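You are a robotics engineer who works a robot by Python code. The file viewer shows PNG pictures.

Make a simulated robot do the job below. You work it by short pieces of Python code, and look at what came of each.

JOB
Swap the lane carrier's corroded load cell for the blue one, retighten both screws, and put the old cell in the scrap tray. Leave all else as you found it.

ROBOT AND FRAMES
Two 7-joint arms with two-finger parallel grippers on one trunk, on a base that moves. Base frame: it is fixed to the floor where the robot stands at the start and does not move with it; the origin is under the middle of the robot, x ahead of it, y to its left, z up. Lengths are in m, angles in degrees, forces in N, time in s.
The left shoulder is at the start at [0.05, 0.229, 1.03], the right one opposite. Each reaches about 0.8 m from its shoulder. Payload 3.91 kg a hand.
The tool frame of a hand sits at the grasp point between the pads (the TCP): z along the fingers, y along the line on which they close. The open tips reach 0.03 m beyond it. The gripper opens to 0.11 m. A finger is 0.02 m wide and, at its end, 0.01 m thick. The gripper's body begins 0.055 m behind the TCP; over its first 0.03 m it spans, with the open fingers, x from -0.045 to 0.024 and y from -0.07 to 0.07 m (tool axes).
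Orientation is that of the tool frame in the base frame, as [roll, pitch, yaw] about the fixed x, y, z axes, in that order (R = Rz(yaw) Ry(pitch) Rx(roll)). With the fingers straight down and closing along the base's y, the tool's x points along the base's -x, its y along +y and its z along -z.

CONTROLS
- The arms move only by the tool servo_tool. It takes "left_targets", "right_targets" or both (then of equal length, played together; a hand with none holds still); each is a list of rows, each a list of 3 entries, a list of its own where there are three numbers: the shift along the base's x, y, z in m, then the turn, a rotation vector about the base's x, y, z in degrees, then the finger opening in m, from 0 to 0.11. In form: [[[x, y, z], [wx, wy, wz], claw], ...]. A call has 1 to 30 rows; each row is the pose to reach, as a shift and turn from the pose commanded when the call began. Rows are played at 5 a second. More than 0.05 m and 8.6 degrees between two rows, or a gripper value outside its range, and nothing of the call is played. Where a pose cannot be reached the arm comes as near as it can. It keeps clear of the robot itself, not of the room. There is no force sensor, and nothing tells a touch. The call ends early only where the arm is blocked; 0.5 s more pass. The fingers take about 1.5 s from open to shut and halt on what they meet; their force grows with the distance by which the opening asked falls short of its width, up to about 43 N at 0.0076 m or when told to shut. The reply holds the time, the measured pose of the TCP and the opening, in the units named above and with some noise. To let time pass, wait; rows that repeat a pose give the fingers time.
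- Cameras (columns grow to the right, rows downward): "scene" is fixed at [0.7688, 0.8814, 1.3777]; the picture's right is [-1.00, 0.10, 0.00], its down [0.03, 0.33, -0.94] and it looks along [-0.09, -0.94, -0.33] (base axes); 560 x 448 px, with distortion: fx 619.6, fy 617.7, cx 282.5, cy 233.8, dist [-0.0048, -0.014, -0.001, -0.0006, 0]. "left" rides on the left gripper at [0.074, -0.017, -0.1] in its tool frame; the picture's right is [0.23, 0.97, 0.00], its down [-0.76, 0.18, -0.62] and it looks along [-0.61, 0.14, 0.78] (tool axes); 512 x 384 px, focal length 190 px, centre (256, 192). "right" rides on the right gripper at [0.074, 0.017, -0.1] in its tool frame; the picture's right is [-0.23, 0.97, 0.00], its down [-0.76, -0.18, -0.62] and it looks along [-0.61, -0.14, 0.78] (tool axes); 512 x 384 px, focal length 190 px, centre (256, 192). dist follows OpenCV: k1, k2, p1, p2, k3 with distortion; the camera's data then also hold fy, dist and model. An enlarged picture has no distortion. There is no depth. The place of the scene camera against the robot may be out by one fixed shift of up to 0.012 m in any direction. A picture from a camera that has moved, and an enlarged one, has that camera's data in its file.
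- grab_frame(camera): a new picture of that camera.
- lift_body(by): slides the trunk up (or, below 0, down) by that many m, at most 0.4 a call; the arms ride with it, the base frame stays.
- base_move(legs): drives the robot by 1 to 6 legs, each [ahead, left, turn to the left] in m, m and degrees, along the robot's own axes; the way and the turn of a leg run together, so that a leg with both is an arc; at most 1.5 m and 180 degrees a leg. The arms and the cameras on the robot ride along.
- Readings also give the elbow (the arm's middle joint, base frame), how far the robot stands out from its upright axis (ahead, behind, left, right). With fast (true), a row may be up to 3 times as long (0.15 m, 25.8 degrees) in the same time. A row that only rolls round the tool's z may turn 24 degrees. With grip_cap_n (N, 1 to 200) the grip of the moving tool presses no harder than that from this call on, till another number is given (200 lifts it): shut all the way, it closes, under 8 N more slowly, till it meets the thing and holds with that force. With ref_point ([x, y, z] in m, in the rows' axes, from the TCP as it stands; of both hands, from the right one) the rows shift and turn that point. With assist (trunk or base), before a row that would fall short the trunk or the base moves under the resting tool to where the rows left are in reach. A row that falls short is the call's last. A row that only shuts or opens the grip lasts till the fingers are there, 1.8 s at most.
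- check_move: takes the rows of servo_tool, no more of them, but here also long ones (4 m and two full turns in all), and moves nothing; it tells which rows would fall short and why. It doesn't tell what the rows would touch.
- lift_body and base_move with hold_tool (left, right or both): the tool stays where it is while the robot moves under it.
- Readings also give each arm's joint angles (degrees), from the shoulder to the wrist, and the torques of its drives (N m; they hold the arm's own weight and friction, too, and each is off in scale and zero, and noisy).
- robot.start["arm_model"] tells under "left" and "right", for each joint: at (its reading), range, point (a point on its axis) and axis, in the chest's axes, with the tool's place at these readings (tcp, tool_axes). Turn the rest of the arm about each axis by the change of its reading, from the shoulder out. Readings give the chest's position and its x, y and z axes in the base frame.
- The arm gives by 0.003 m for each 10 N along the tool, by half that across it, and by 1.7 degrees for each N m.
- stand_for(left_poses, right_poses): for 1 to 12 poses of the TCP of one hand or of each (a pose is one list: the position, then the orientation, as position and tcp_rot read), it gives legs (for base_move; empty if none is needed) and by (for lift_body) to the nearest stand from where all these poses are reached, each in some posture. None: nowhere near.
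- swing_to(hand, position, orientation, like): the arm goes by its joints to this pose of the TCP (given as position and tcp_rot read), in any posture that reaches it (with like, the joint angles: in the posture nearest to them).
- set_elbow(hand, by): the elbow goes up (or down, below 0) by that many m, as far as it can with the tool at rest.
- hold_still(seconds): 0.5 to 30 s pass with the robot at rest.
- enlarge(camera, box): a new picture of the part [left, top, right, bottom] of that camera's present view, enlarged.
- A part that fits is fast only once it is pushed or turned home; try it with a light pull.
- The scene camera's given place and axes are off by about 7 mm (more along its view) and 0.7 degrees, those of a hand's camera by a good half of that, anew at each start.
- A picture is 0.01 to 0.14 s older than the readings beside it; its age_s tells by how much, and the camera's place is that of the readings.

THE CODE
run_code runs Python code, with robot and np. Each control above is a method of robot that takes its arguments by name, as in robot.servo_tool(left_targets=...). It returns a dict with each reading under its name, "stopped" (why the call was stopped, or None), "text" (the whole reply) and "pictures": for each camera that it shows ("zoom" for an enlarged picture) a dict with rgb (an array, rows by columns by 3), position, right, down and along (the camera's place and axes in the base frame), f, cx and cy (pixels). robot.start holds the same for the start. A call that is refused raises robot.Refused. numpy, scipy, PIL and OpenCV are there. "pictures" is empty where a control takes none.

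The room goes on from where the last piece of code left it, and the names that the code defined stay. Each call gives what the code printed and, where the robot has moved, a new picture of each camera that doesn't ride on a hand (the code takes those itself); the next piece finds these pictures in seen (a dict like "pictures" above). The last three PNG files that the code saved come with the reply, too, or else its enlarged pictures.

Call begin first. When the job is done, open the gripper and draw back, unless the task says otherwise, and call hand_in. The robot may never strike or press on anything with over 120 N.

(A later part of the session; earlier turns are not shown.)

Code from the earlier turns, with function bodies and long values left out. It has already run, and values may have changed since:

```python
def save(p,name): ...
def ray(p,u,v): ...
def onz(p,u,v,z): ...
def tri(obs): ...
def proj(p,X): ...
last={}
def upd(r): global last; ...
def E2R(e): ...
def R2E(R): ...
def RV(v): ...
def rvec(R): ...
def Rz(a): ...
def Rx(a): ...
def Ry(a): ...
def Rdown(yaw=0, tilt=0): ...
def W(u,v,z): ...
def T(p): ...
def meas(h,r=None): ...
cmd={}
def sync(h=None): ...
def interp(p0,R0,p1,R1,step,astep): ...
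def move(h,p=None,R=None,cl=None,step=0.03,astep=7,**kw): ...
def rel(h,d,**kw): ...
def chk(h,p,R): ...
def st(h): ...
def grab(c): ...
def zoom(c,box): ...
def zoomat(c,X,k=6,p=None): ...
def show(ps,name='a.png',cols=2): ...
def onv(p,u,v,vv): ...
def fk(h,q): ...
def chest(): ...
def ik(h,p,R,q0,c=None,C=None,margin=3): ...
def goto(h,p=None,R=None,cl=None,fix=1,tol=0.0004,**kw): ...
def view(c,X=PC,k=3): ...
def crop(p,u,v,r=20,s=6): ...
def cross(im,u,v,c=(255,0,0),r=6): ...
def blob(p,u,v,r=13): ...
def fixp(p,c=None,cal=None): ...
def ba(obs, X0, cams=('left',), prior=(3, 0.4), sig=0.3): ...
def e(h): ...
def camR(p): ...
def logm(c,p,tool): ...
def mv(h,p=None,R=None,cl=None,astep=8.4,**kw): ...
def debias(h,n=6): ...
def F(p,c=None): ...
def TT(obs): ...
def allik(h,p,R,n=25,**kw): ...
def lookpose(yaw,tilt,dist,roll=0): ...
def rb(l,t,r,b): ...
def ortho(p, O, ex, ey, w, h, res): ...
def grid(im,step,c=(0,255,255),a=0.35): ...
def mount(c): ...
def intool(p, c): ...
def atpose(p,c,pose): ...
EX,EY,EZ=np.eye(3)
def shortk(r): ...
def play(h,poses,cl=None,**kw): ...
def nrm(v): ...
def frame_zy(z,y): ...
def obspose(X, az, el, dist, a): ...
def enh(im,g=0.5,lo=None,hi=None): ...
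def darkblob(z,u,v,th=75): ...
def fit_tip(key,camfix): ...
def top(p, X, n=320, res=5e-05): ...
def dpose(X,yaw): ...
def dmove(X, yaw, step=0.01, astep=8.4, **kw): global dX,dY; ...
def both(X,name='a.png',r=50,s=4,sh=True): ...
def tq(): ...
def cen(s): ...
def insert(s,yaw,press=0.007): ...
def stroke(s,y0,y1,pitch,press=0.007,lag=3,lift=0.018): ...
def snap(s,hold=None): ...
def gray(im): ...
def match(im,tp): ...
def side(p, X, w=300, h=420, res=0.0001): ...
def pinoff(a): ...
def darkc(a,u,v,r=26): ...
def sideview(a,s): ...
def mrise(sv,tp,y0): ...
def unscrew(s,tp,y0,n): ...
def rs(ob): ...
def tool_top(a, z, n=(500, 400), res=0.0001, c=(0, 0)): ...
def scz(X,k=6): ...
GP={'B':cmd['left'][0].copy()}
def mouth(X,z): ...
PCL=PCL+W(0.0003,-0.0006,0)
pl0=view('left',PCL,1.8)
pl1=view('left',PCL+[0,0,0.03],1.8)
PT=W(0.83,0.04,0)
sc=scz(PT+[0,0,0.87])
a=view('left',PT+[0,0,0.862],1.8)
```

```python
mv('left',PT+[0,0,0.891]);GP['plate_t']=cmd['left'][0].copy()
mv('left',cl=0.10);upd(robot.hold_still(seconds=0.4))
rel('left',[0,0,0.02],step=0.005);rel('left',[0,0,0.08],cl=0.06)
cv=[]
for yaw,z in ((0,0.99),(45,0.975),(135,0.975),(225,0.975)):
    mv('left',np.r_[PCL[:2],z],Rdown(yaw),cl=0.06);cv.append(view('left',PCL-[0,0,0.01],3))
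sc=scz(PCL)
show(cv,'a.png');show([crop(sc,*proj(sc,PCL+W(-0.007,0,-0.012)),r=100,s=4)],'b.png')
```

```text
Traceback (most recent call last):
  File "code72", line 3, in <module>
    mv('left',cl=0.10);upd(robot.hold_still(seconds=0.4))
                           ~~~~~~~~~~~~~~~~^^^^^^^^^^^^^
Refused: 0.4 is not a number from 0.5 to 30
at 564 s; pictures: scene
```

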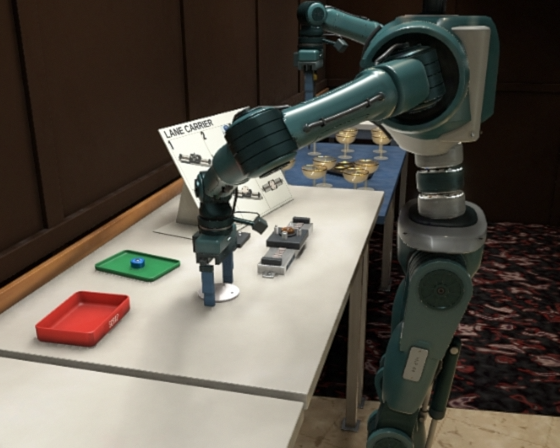

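```python
rel('left',[0,0,0.02],step=0.005);rel('left',[0,0,0.08],cl=0.06)
cv=[]
for yaw,z in ((0,0.99),(45,0.975),(135,0.975),(225,0.975)):
    mv('left',np.r_[PCL[:2],z],Rdown(yaw),cl=0.06);cv.append(view('left',PCL-[0,0,0.01],3))
sc=scz(PCL)
show(cv,'a.png');show([crop(sc,*proj(sc,PCL+W(-0.007,0,-0.012)),r=100,s=4)],'b.png')
```

```text
at 576 s; pictures: scene, a.png, b.png
```

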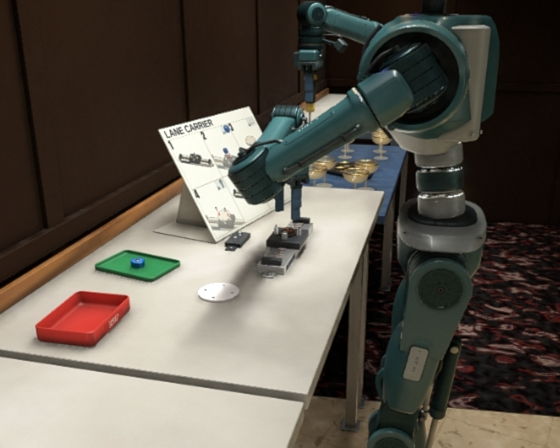

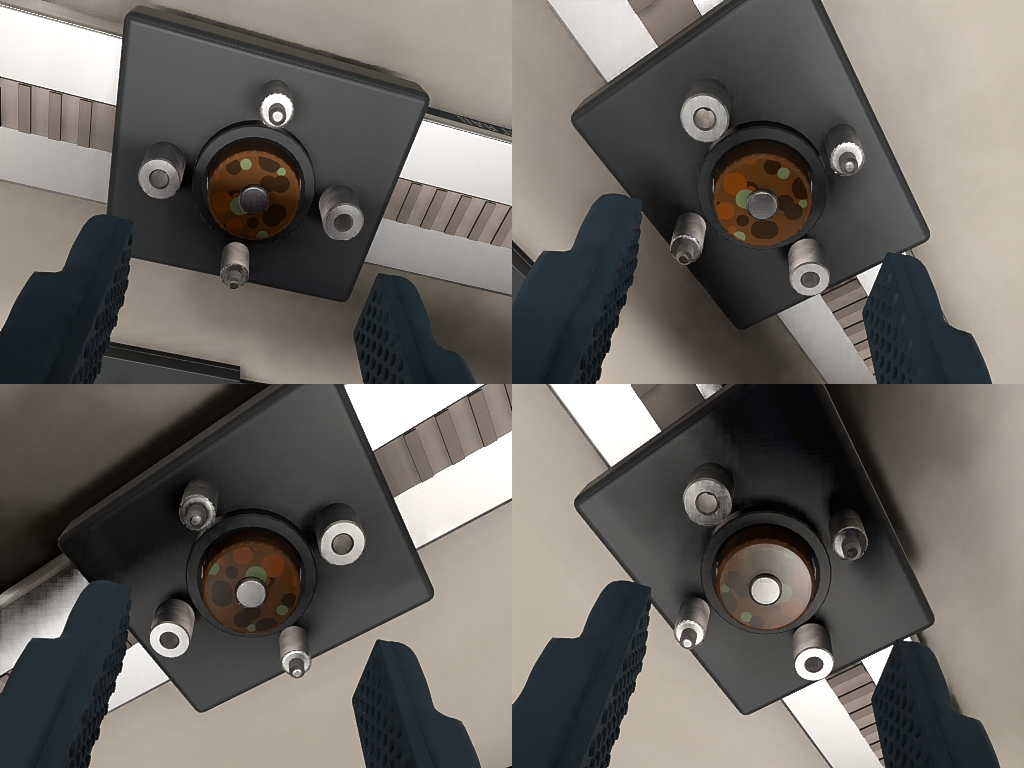

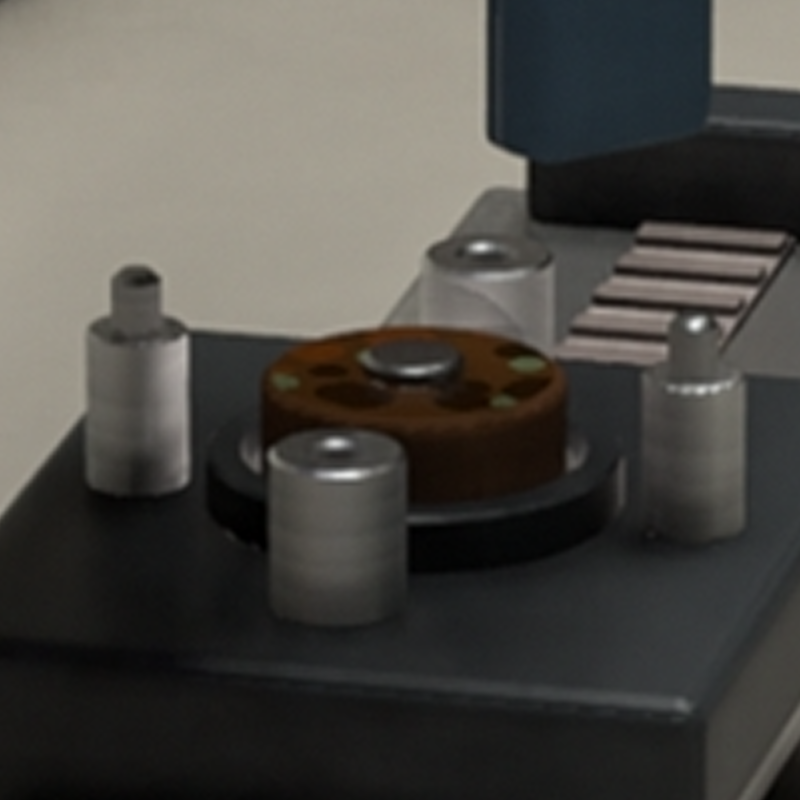

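```python
fc=[F(z) for z in cv]
BT=TT([(f,*uv) for f,uv in zip(fc,[(254,200),(250,205),(251,209),(254,207)])])
PA=TT([(f,*uv) for f,uv in zip(fc,[(159,178),(192,118),(342,159),(302,279)])])
PBp=TT([(f,*uv) for f,uv in zip(fc,[(342,222),(298,279),(170,256),(196,119)])])
TT([(f,*uv) for f,uv in zip(fc,[(277,116),(338,166),(297,289),(176,259)])])
TT([(f,*uv) for f,uv in zip(fc,[(233,285),(173,259),(197,137),(340,169)])])
CC=(PA+PBp)/2;print(T(CC))
mv('left',np.r_[BT[:2],0.975],Rdown(135),cl=0.036);mv('left',np.r_[BT[:2],0.975],Rdown(45))
mv('left',np.r_[BT[:2],0.953],step=0.006);st('left')
a=view('left',BT,3.5)
show([tool_top(a,0.953-BT[2],n=(700,600),res=0.00013)])
```

```text
[ 0.7524 -0.2283  0.9143] [1.33 0.55 0.68 1.38]
[ 0.7523 -0.2584  0.9142] [1.25 0.75 0.98 1.33]
[ 0.7527 -0.1983  0.9152] [1.09 0.5  0.8  1.44]
[ 0.7242 -0.2281  0.9205] [1.21 0.38 1.02 1.76]
[ 0.7803 -0.2285  0.9213] [0.88 0.48 0.66 1.06]
[ 0.7525 -0.2284  0.9147]
left T [ 0.752  -0.2294  0.9526] err mm [-0.7879 -0.8441 -0.4   ] rot err [ 0.27  0.13 -0.1 ] gap 0.0356 q [74.5, 10.1, -101.8, 105.6, -108.5, 80.7, -36.7]
at 582 s; pictures: scene, a.png
```

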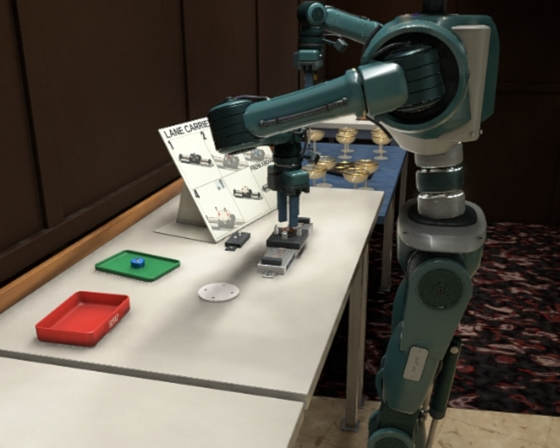

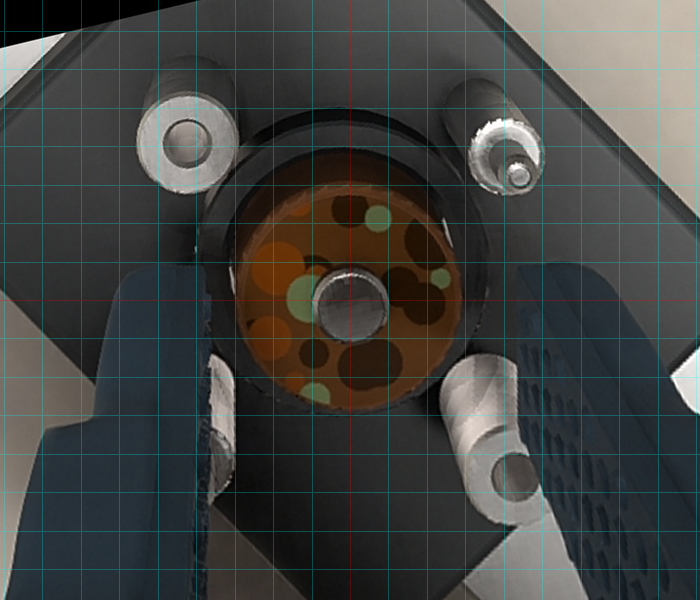

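```python
mv('left',np.r_[BT[:2],0.9365]+W(0.0004,0.0004,0),step=0.003);st('left');print(last['left_joint torques'])
GP['cell']=cmd['left'][0].copy()
oc0=view('left',BT,3.5);s0=scz(PCL)
mv('left',cl=0.0,grip_cap_n=15);upd(robot.hold_still(seconds=0.8));st('left')
oc1=view('left',BT,3.5)
rel('left',[0,0,0.007],step=0.001);rel('left',[0,0,0.03],step=0.005);st('left')
oc2=view('left',BT+[0,0,0.02],3.5);sc=scz(PCL)
show([tool_top(x,0.9365-BT[2],n=(400,450),res=0.00017) for x in (oc0,oc1,oc2)],'a.png',3)
show([crop(s,*proj(s,PCL+W(-0.007,0,0)),r=125,s=2) for s in (s0,sc)],'b.png')
```

```text
left T [ 0.7529 -0.2291  0.9365] err mm [-0.2976 -1.1894  0.    ] rot err [ 0.27  0.13 -0.1 ] gap 0.0356 q [73.0, 10.0, -103.1, 103.9, -110.2, 79.2, -37.4]
[11.66, -1.26, 6.09, 1.42, -0.04, -0.17, -0.14]
left T [ 0.753  -0.2292  0.9364] err mm [-0.2976 -1.2894 -0.1   ] rot err [ 0.27  0.13 -0.1 ] gap 0.029 q [73.0, 10.0, -103.1, 103.9, -110.2, 79.2, -37.4]
left T [ 0.754  -0.2274  0.9727] err mm [ 1.3024  0.1106 -0.8   ] rot err [ 0.27  0.13 -0.1 ] gap 0.029 q [76.4, 10.7, -99.9, 107.3, -106.4, 82.5, -36.4]
at 589 s; pictures: scene, a.png, b.png
```

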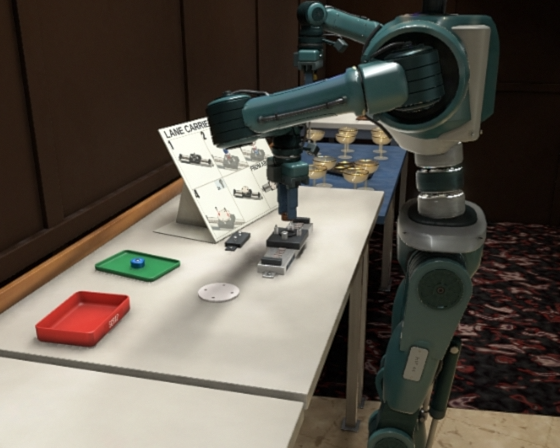

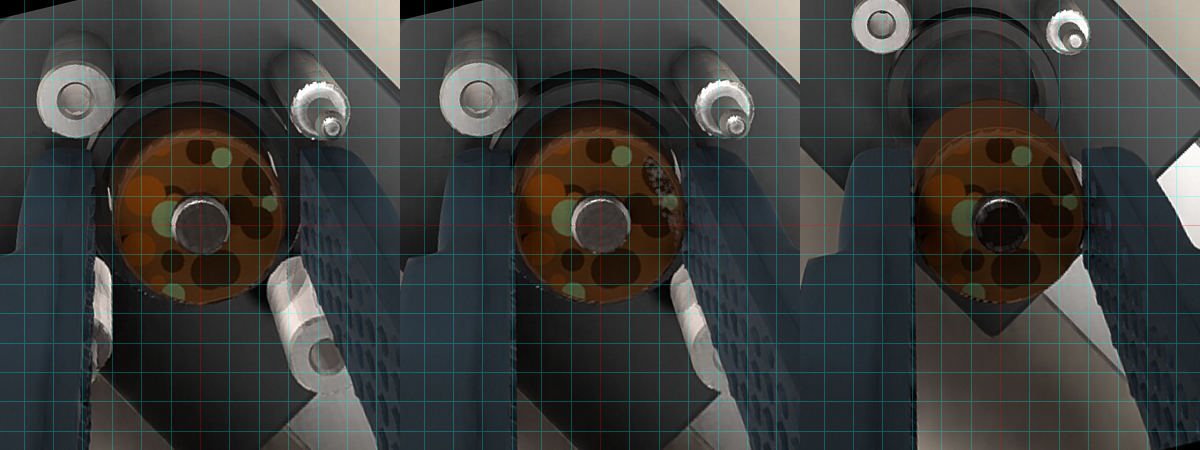

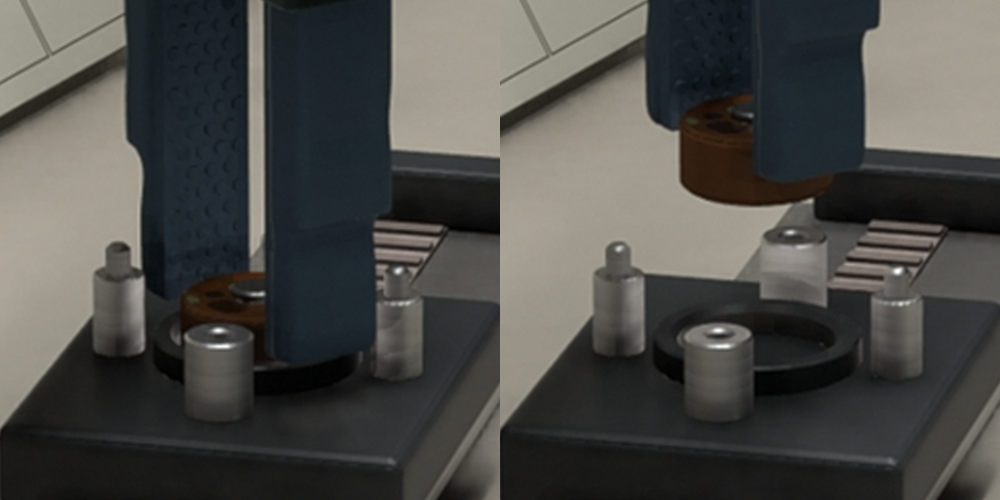

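```python
rel('left',[0,0,0.03])
mv('left',W(0.88,0.0,1.02),Rdown(30),step=0.025)
b1=view('left',W(1.036,-0.044,0.875),3)
mv('left',W(0.97,0.20,1.0),Rdown(20),step=0.025);st('left')
t1=grab('left');t1['cam']='left'
show([b1['full'],b1,t1,scz(W(1.02,0.22,0.87),4.5)])
```

```text
left T [0.9714 0.2001 0.9996] err mm [ 1.3102 -0.3612 -0.4   ] rot err [-0.1  0.4  0. ] gap 0.029 q [81.2, 52.1, -94.0, 67.9, -90.7, 78.1, -144.1]
at 594 s; pictures: scene, a.png
```

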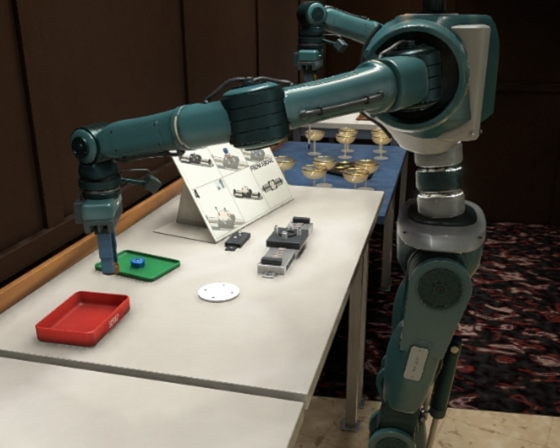

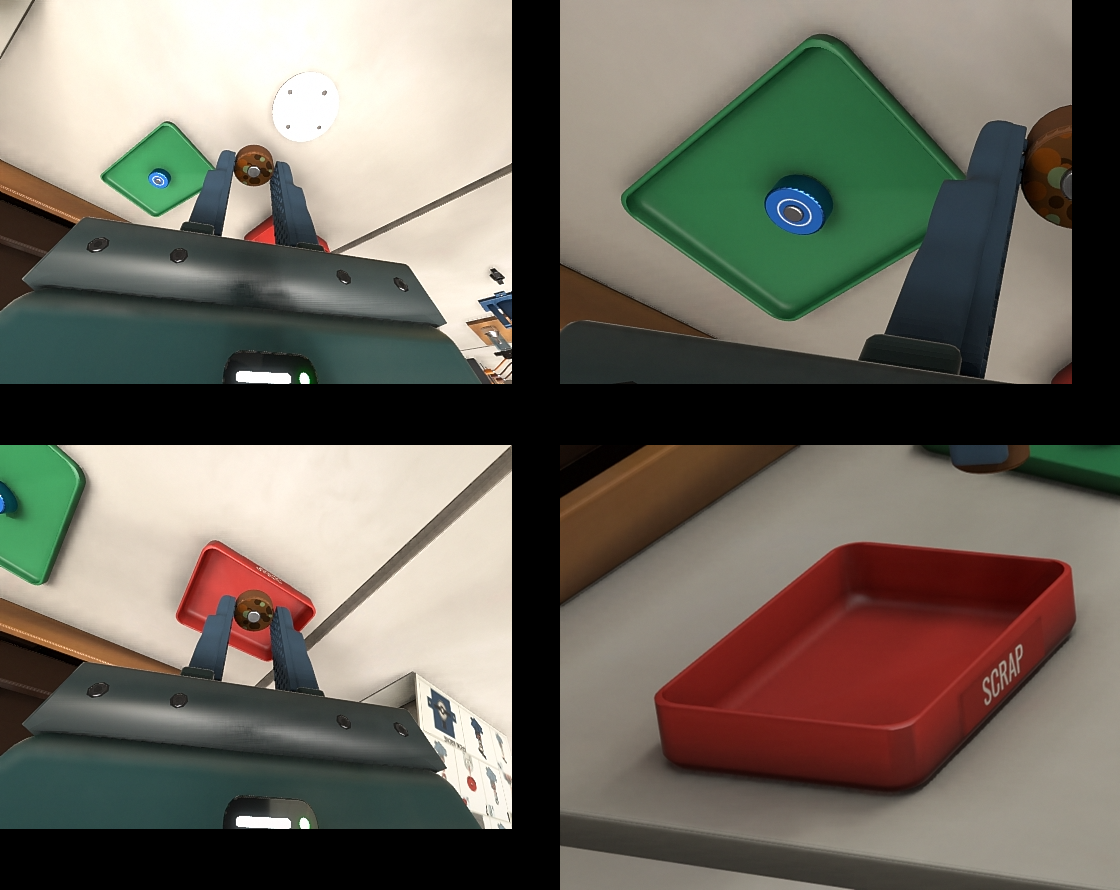

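```python
ft=F(t1)
cs=[onz(ft,*uv,0.888) for uv in [(213,96),(317,165),(272,218),(175,176)]]
print([T(c) for c in cs]);TC=np.mean(cs,0);print(T(TC))
BC=onz(F(b1),233,214,0.8785);print(T(BC))
tgt=np.r_[TC[:2],0.90]+W(-0.012,-0.005,0)
print(chk('left',tgt,Rdown(5)));print(ik('left',tgt,Rdown(5),np.array(last['left_joint angles'])))
print(ik('left',np.r_[BC[:2],0.90],Rdown(20),np.array(last['left_joint angles'])))
```

```text
[array([0.9654, 0.1462, 0.888 ]), array([0.9649, 0.289 , 0.888 ]), array([1.072 , 0.2983, 0.888 ]), array([1.0793, 0.1464, 0.888 ])]
[1.0204 0.22   0.888 ]
[ 1.048  -0.0446  0.8785]
left hand would fall short: row 1 (row 1: joint 7 at its end (1 is at the shoulder); short by 0.006 m and 1.0 degrees; another posture of the arm reaches the last pose; with assist the robot looks for a place from which the rows are in reach)
(array([  71.0117,   38.6129,  -94.1569,   42.5611,  -89.987 ,   67.046 ,
       -169.    ]), np.float64(8.414536479884832), array([ 0.7491, -0.0427,  1.2017]))
(array([  71.9646,    5.2355,  -94.8313,   25.1936,  -92.0166,   71.0194,
       -139.1075]), np.float64(0.00043833633500612294), array([ 0.745 , -0.2207,  1.1882]))
at 594 s; pictures: scene
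```

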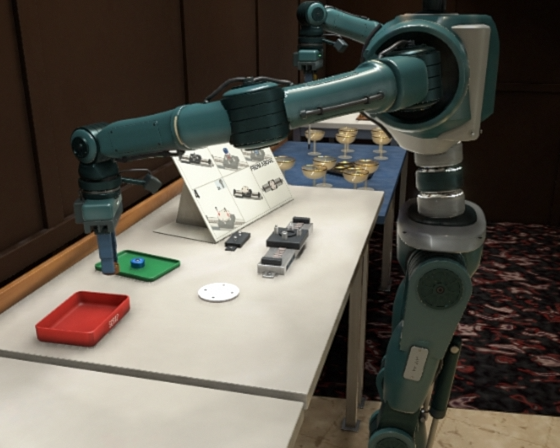

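```python
def touchdown(h,xy,z0,z1,dz=0.001,thr=1.8,verbose=True):
    base=[]
    for z in np.arange(z0,z1-1e-6,-dz):
        mv(h,np.r_[xy[:2],z],step=0.004);ee=e(h)
        if verbose: print(round(z,4),ee[:3],last[h+'_joint torques'][:4])
        if ee[2]>thr: return z
    return None
tgt=np.r_[TC[:2],0.90]+W(-0.010,-0.005,0)
mv('left',np.r_[tgt[:2],0.96],Rdown(25),step=0.02)
mv('left',np.r_[tgt[:2],0.912],step=0.008);st('left')
zc=touchdown('left',tgt,0.906,0.897);print(zc)
show([scz(tgt-[0,0,0.02],4.5)])
```

```text
left T [1.0112 0.2157 0.9112] err mm [ 1.0323  0.4525 -0.8   ] rot err [ 0.38  0.24 -0.3 ] gap 0.029 q [71.8, 36.3, -92.7, 37.0, -88.3, 70.4, -154.6]
0.906 [1.56 0.18 0.2 ] [15.82, 1.88, 3.81, -0.41]
0.905 [ 0.15 -0.63 -0.2 ] [15.56, 1.54, 3.97, -0.87]
0.904 [ 0.78 -0.31 -0.6 ] [15.61, 1.65, 3.88, -0.89]
0.903 [ 0.78 -0.31  0.5 ] [15.94, 2.09, 3.83, -0.64]
0.902 [ 0.2   0.13 -0.5 ] [15.66, 1.71, 3.95, -0.87]
0.901 [0.39 0.19 0.3 ] [14.56, 1.39, 3.93, -0.87]
0.9 [0.39 0.19 1.3 ] [13.4, 1.2, 3.56, -0.8]
0.899 [0.39 0.19 2.2 ] [12.79, 1.09, 3.38, -0.8]
0.899
at 601 s; pictures: scene, a.png
```

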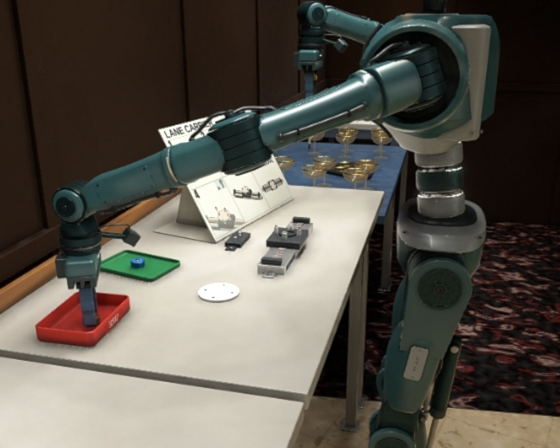

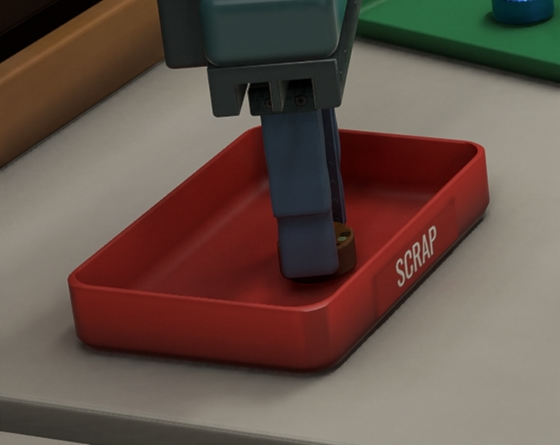

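```python
mv('left',np.r_[tgt[:2],0.901]);mv('left',cl=0.04);upd(robot.hold_still(seconds=0.5))
mv('left',np.r_[tgt[:2],0.92],step=0.005);mv('left',np.r_[tgt[:2],0.98],step=0.015)
s1=scz(tgt-[0,0,0.02],4.5)
mv('left',W(1.02,-0.03,0.98),Rdown(20),step=0.025,cl=0.046)
c1=view('left',BC,4)
mv('left',np.r_[BC[:2],0.935],Rdown(20),step=0.01);st('left')
c2=view('left',BC,4)
show([s1,c1,tool_top(c2,0.935-0.879,n=(500,440),res=0.00015),scz(BC)])
```

```text
left T [ 1.048  -0.045   0.9336] err mm [-0.1294 -0.3075 -1.4   ] rot err [ 0.3  0.1 -0.4] gap 0.0458 q [76.1, 9.9, -95.8, 35.3, -91.5, 74.3, -134.1]
at 609 s; pictures: scene, a.png
```

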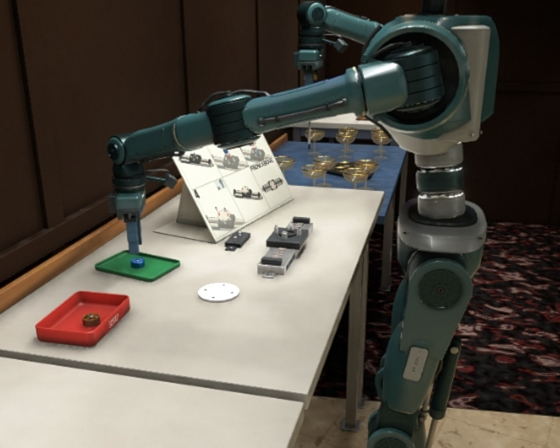

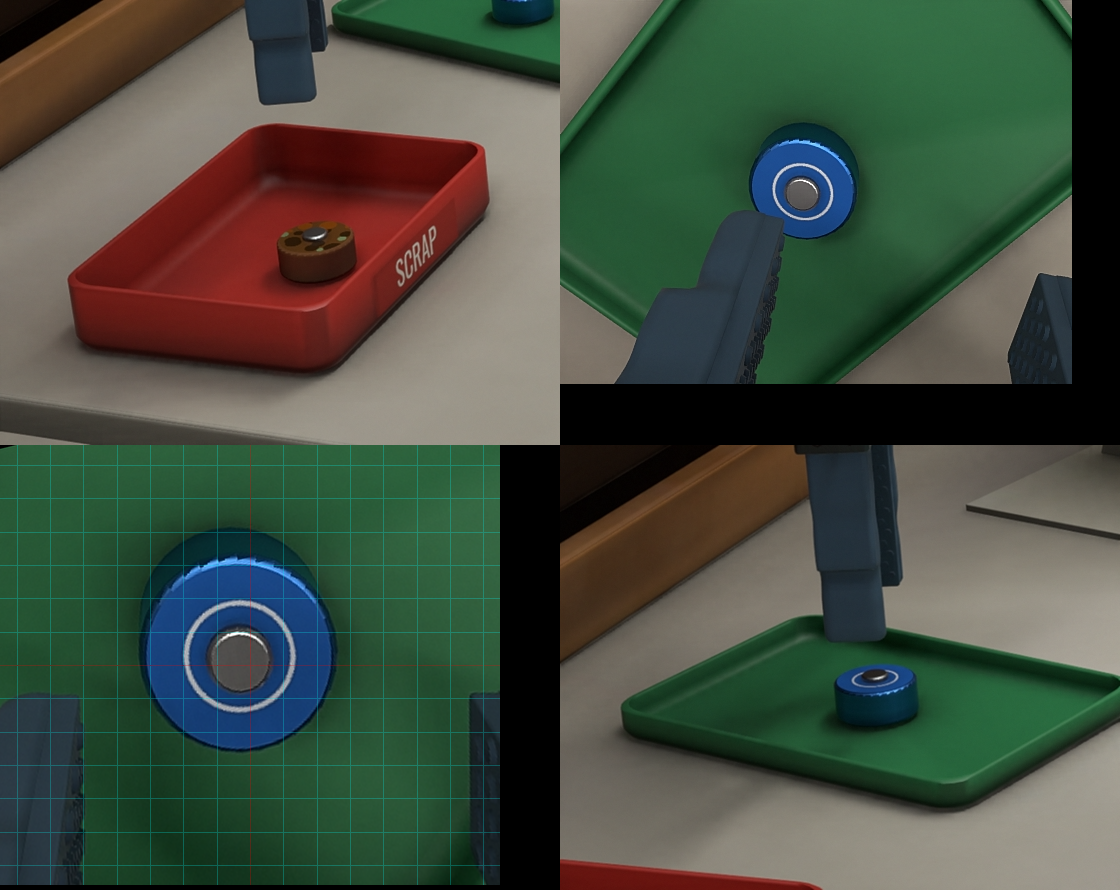

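```python
R=cmd['left'][1];gb=cmd['left'][0]+R@np.array([0.0008,-0.0015,0])
mv('left',np.r_[gb[:2],0.912],step=0.008);mv('left',np.r_[gb[:2],0.9005],step=0.003,cl=0.04);st('left')
c3=view('left',BC,3.5)
show([tool_top(c3,0.9365-BT[2],n=(400,450),res=0.00017),tool_top(oc0,0.9365-BT[2],n=(400,450),res=0.00017),scz(BC)],'a.png',3)
```

```text
left T [ 1.0487 -0.0469  0.8994] err mm [ 0.7522 -0.8978 -1.1   ] rot err [ 0.2  0.1 -0.4] gap 0.04 q [72.3, 4.8, -95.6, 25.1, -91.3, 71.2, -139.1]
at 611 s; pictures: scene, a.png
```

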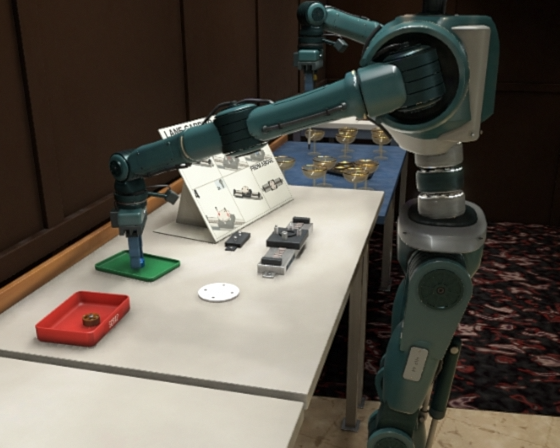

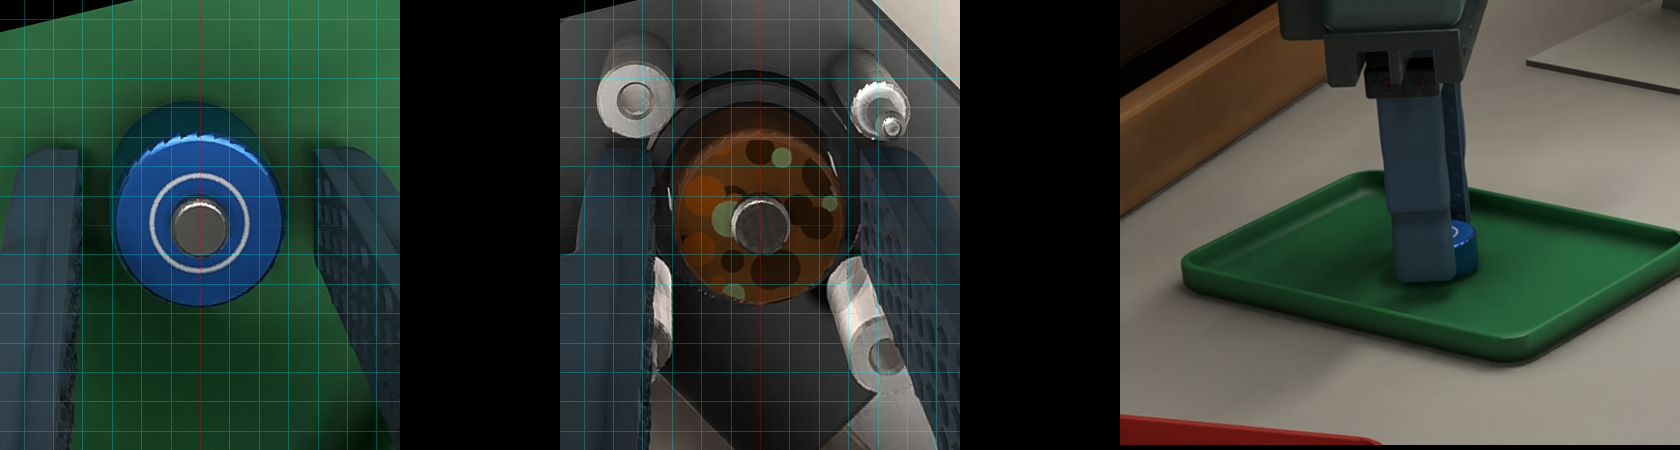

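```python
mv('left',cl=0.0,grip_cap_n=15);upd(robot.hold_still(seconds=0.8));st('left')
rel('left',[0,0,0.02],step=0.004);rel('left',W(-0.02,0,0.07),step=0.015)
mv('left',W(0.80,-0.14,1.0),Rdown(45),step=0.025)
mv('left',GP['cell']+[0,0,0.045],Rdown(45),step=0.02)
mv('left',GP['cell']+[0,0,0.037],step=0.004)
n2=view('left',BT+[0,0,0.02],3.5)
mv('left',GP['cell']+[0,0,0.008],step=0.003);st('left')
n3=view('left',BT,3.5);sc=scz(PCL)
show([tool_top(x,0.9365-BT[2],n=(400,450),res=0.00017) for x in (oc2,n2)]+[tool_top(n3,0.9445-BT[2],n=(400,450),res=0.00017)],'a.png',3)
show([crop(sc,*proj(sc,PCL+W(-0.007,0,-0.005)),r=100,s=3)],'b.png')
```

```text
left T [ 1.0488 -0.0472  0.8994] err mm [ 0.7522 -1.1978 -1.1   ] rot err [ 0.2  0.1 -0.4] gap 0.0289 q [72.3, 4.7, -95.6, 24.9, -91.3, 71.2, -139.2]
left T [ 0.7531 -0.2272  0.9437] err mm [ 0.5024  0.5106 -0.8   ] rot err [ 0.1   0.49 -0.4 ] gap 0.0289 q [75.1, 9.9, -104.1, 104.6, -108.2, 78.0, -37.2]
at 623 s; pictures: scene, a.png, b.png
```

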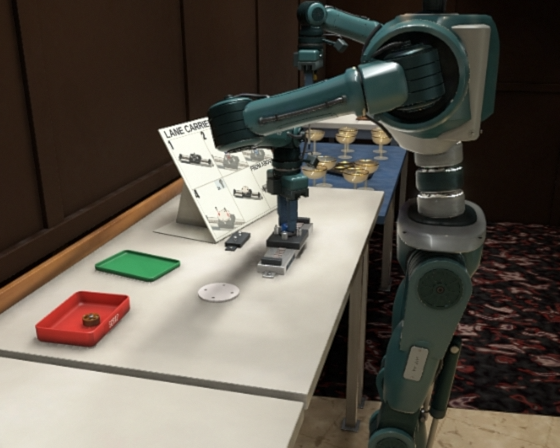

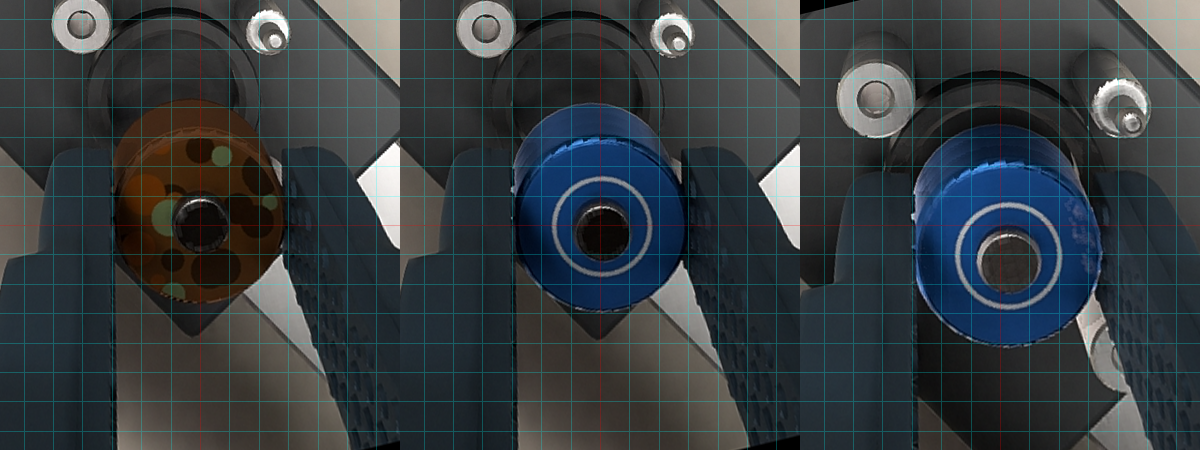

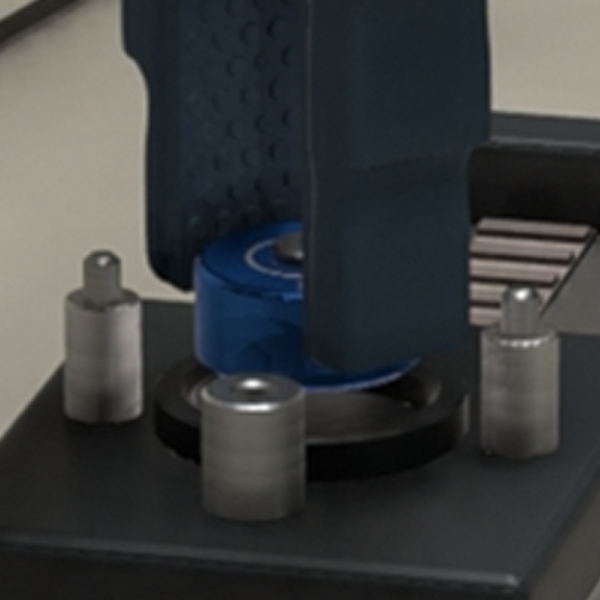

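```python
R=cmd['left'][1];xy=GP['cell']+R@np.array([0.0007,0,0])
zc=touchdown('left',xy,0.9435,0.932);print(zc)
n4=view('left',BT,3.5);sc=scz(PCL)
show([tool_top(n4,0.9365-BT[2],n=(500,600),res=0.00014),crop(sc,*proj(sc,PCL+W(-0.007,0,-0.005)),r=100,s=3)])
```

```text
0.9435 [ 0.65  0.67 -2.3 ] [11.93, -2.15, 6.2, 1.34]
0.9425 [ 0.33 -1.14 -0.5 ] [11.97, -1.94, 6.47, 1.28]
0.9415 [-0.44 -0.77  0.4 ] [11.97, -1.14, 6.35, 1.72]
0.9405 [-0.53 -0.81  1.3 ] [11.8, -1.92, 6.34, 1.32]
0.9395 [0.63 0.13 0.1 ] [11.93, -2.15, 6.26, 1.35]
0.9385 [ 1.61 -0.27 -0.6 ] [11.85, -2.13, 6.27, 1.33]
0.9375 [ 0.09 -0.16  0.3 ] [11.79, -2.07, 6.15, 1.5]
0.9365 [ 0.13 -0.26  1.3 ] [10.32, -3.32, 5.88, 1.5]
0.9355 [ 0.19 -0.13  2.1 ] [9.97, -1.91, 5.02, 2.03]
0.9355
at 627 s; pictures: scene, a.png
```

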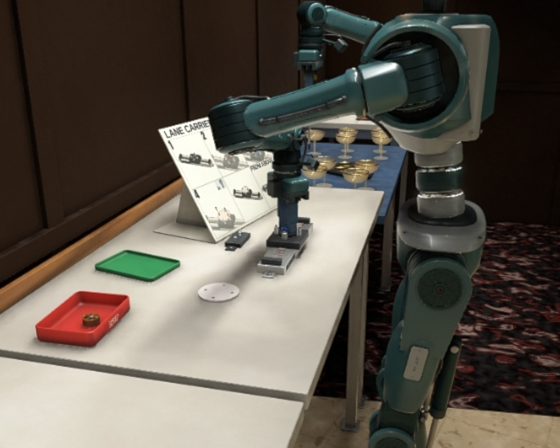

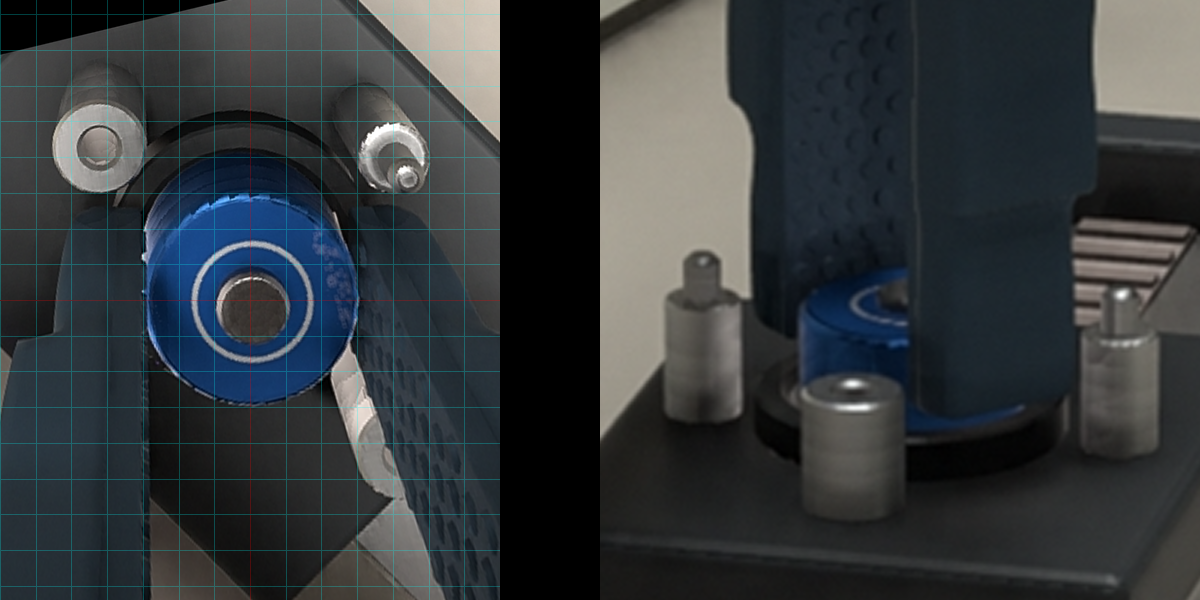

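```python
mv('left',np.r_[xy[:2],0.9372]);mv('left',cl=0.036);upd(robot.hold_still(seconds=0.5))
mv('left',np.r_[xy[:2],0.955],step=0.003);mv('left',np.r_[xy[:2],0.99],step=0.01,cl=0.06)
n5=view('left',BT,4);sc=scz(PCL)
show([crop(sc,*proj(sc,PCL+W(-0.007,0,-0.012)),r=100,s=4)],'b.png');show([n5],'a.png')
```

```text
at 631 s; pictures: scene, b.png, a.png
```

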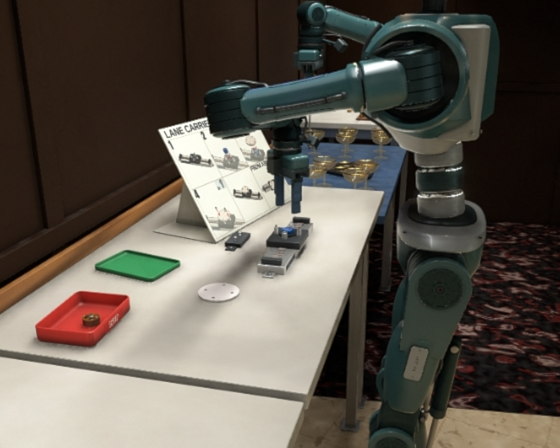

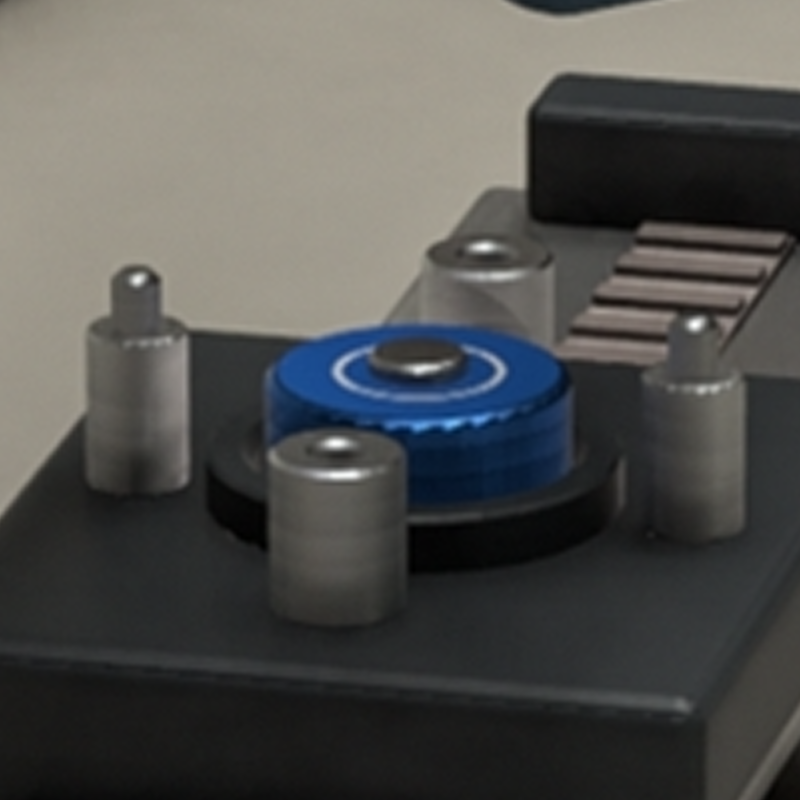

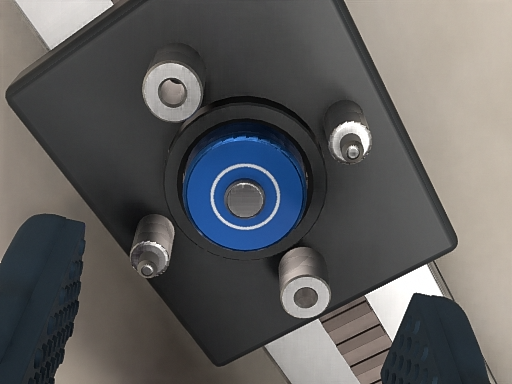

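```python
mv('left',PT+[0,0,0.99],Rdown(0),cl=0.10,step=0.025)
mv('left',PT+[0,0,0.91],step=0.012);mv('left',PT+[0,0,0.8915],step=0.004,cl=0.094);st('left')
pt0=view('left',PT+[0,0,0.865],1.8)
def holes(z,zz=0.025,guess=[(0.0267,0.0004),(-0.0304,-0.0003),(-0.0015,-0.0305),(-0.002,0.0306)]):
    im=ortho(intool(z,'left'),np.array([0,0,zz]),EY,-EX,900,900,0.0001);out=[]
    for x,y in guess:
        u,v,el=blob({'rgb':im},450+y/0.0001,450-x/0.0001,r=48);out.append([(450-v)*0.1,(u-450)*0.1,np.mean(el)*0.1])
    return np.array(out).round(2)
print(holes(pl0),holes(pl1),holes(pt0),sep='\n')
show([tool_top(pl1,0.025,n=(560,500),res=0.0002),tool_top(pt0,0.025,n=(560,500),res=0.0002)])
```

```text
left T [0.83   0.038  0.8912] err mm [-0.6754 -1.9251 -0.3   ] rot err [ 0.13  0.06 -0.  ] gap 0.0937 q [76.3, 50.7, -111.2, 104.9, -108.4, 62.4, -119.7]
[[ 26.77   0.46   6.15]
 [-30.84  -0.04   5.75]
 [ -0.27 -30.33   7.62]
 [ -2.37  30.82   4.7 ]]
[[ 26.75   0.48   6.14]
 [-30.74  -0.27   5.7 ]
 [ -1.27 -30.64   5.49]
 [ -2.98  30.96   6.08]]
[[ 26.73   0.1    6.13]
 [-30.09  -0.71   6.11]
 [ -1.18 -30.72   5.91]
 [ -1.76  30.09   5.22]]
at 637 s; pictures: scene, a.png
```

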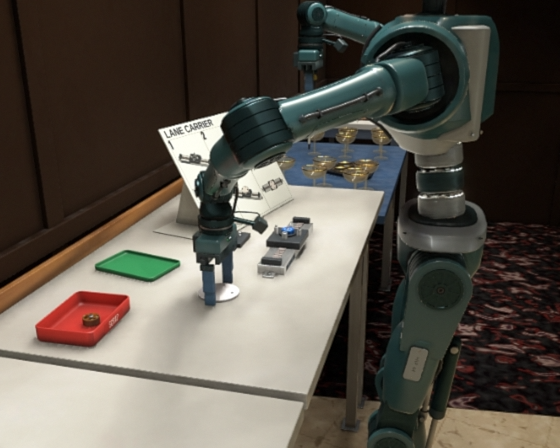

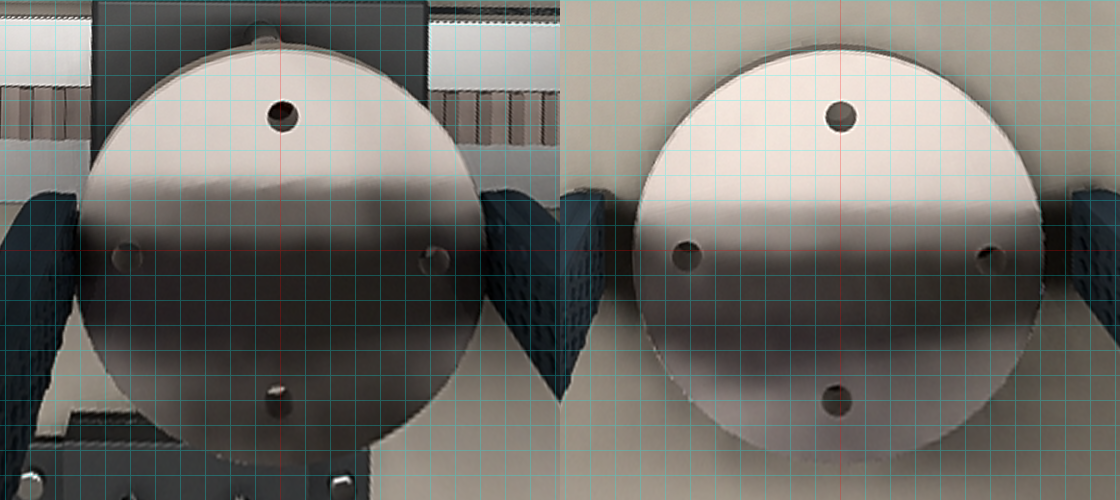

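```python
mv('left',cl=0.087);mv('left',cl=0.0,grip_cap_n=20);upd(robot.hold_still(seconds=0.8));st('left')
rel('left',[0,0,0.015],step=0.003);rel('left',[0,0,0.085],step=0.015)
mv('left',GP['plate']+[0,0,0.05],step=0.02)
mv('left',GP['plate']+[0,0,0.030],step=0.005)
q1=view('left',PCL+[0,0,0.03],1.8)
mv('left',GP['plate']+[0,0,0.009],step=0.004);st('left')
q2=view('left',PCL+[0,0,0.009],1.8);sc=scz(PCL)
print(holes(q1))
ZC=0.045  # carrier top below the TCP when the plate is seated
show([tool_top(pl0,ZC,n=(560,500),res=0.00022),tool_top(q2,ZC+0.009,n=(560,500),res=0.00022),tool_top(pl1,0.025,n=(560,500),res=0.0002),tool_top(q1,0.025,n=(560,500),res=0.0002)])
show([crop(sc,*proj(sc,PCL+W(-0.007,0,0)),r=125,s=3)],'b.png')
```

```text
left T [0.8301 0.038  0.8912] err mm [-0.5754 -1.9251 -0.3   ] rot err [ 0.13  0.06 -0.  ] gap 0.0804 q [76.3, 50.7, -111.2, 104.9, -108.4, 62.4, -119.8]
left T [ 0.7526 -0.2293  0.9525] err mm [-0.5039 -0.7246 -1.    ] rot err [ 0.22  0.03 -0.  ] gap 0.0804 q [78.7, 9.3, -105.5, 105.9, -105.7, 76.9, -80.3]
[[ 26.78   0.31   6.09]
 [-30.36  -0.37   5.38]
 [ -1.07 -30.42   5.6 ]
 [ -1.97  30.08   5.35]]
at 648 s; pictures: scene, a.png, b.png
```

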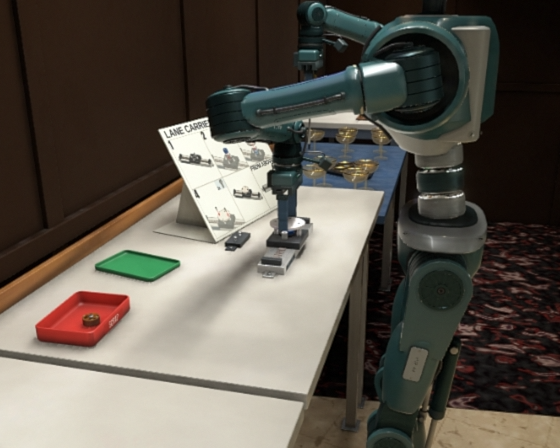

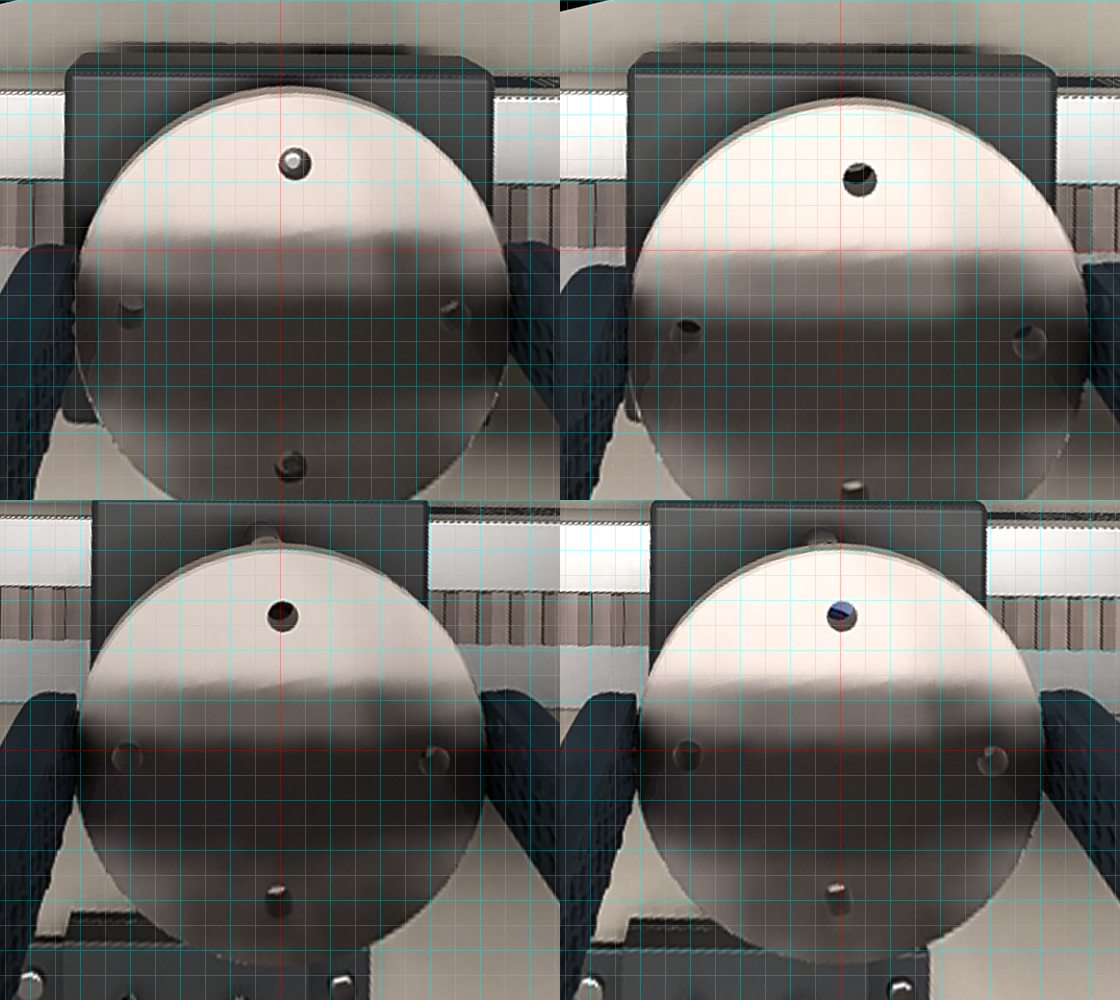

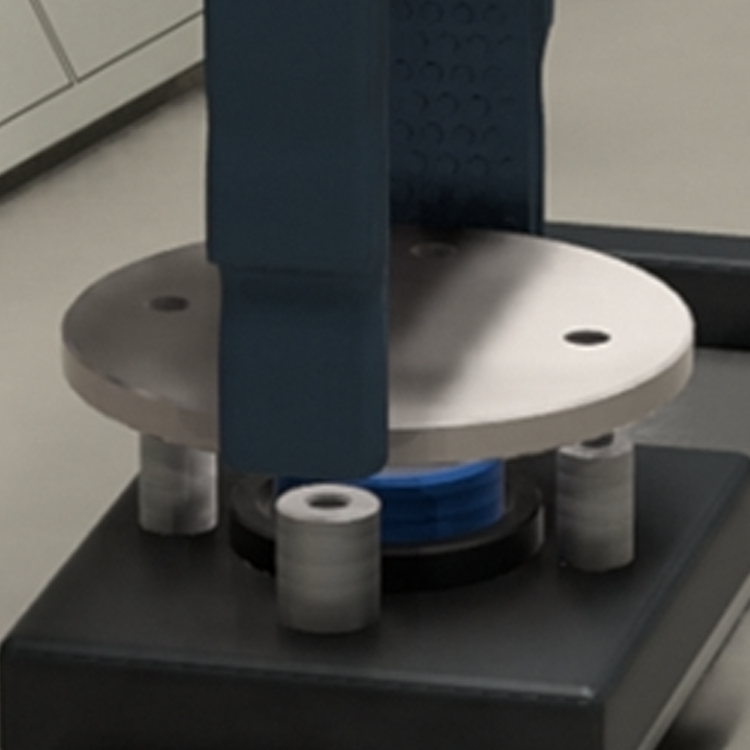

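```python
xy=GP['plate']+W(-0.0003,0.0008,0)
zc=touchdown('left',xy,0.953,0.941);print(zc)
q3=view('left',PCL,1.8);sc=scz(PCL)
show([tool_top(pl0,0.025,n=(560,500),res=0.0002),tool_top(q3,0.025,n=(560,500),res=0.0002)])
show([crop(sc,*proj(sc,PCL+W(-0.007,0,0)),r=125,s=3)],'b.png')
```

```text
0.953 [-0.93 -0.62 -0.4 ] [12.08, -0.83, 6.29, 1.5]
0.952 [ 0.65 -0.6  -0.2 ] [11.96, -1.85, 6.36, 1.0]
0.951 [-0.21  0.05 -0.9 ] [12.14, -1.71, 6.33, 1.13]
0.95 [ 0.12 -0.89  0.1 ] [12.74, -0.29, 6.58, 0.57]
0.949 [ 0.49 -0.76  0.5 ] [13.22, -0.4, 6.54, 0.49]
0.948 [ 0.02 -0.61 -0.1 ] [12.37, -1.51, 6.25, 0.74]
0.947 [-0.86 -1.44  0.2 ] [12.65, -0.25, 6.38, 0.1]
0.946 [-0.58 -0.71  0.3 ] [12.69, -0.43, 6.4, 0.08]
0.945 [ 0.12 -1.21  0.3 ] [12.42, -0.59, 6.09, -0.12]
0.944 [ 0.03 -1.24  1.1 ] [11.63, -1.05, 5.2, -0.67]
0.943 [ 0.03 -1.24  2.1 ] [10.79, -0.35, 4.66, -0.65]
0.943
at 654 s; pictures: scene, a.png, b.png
```

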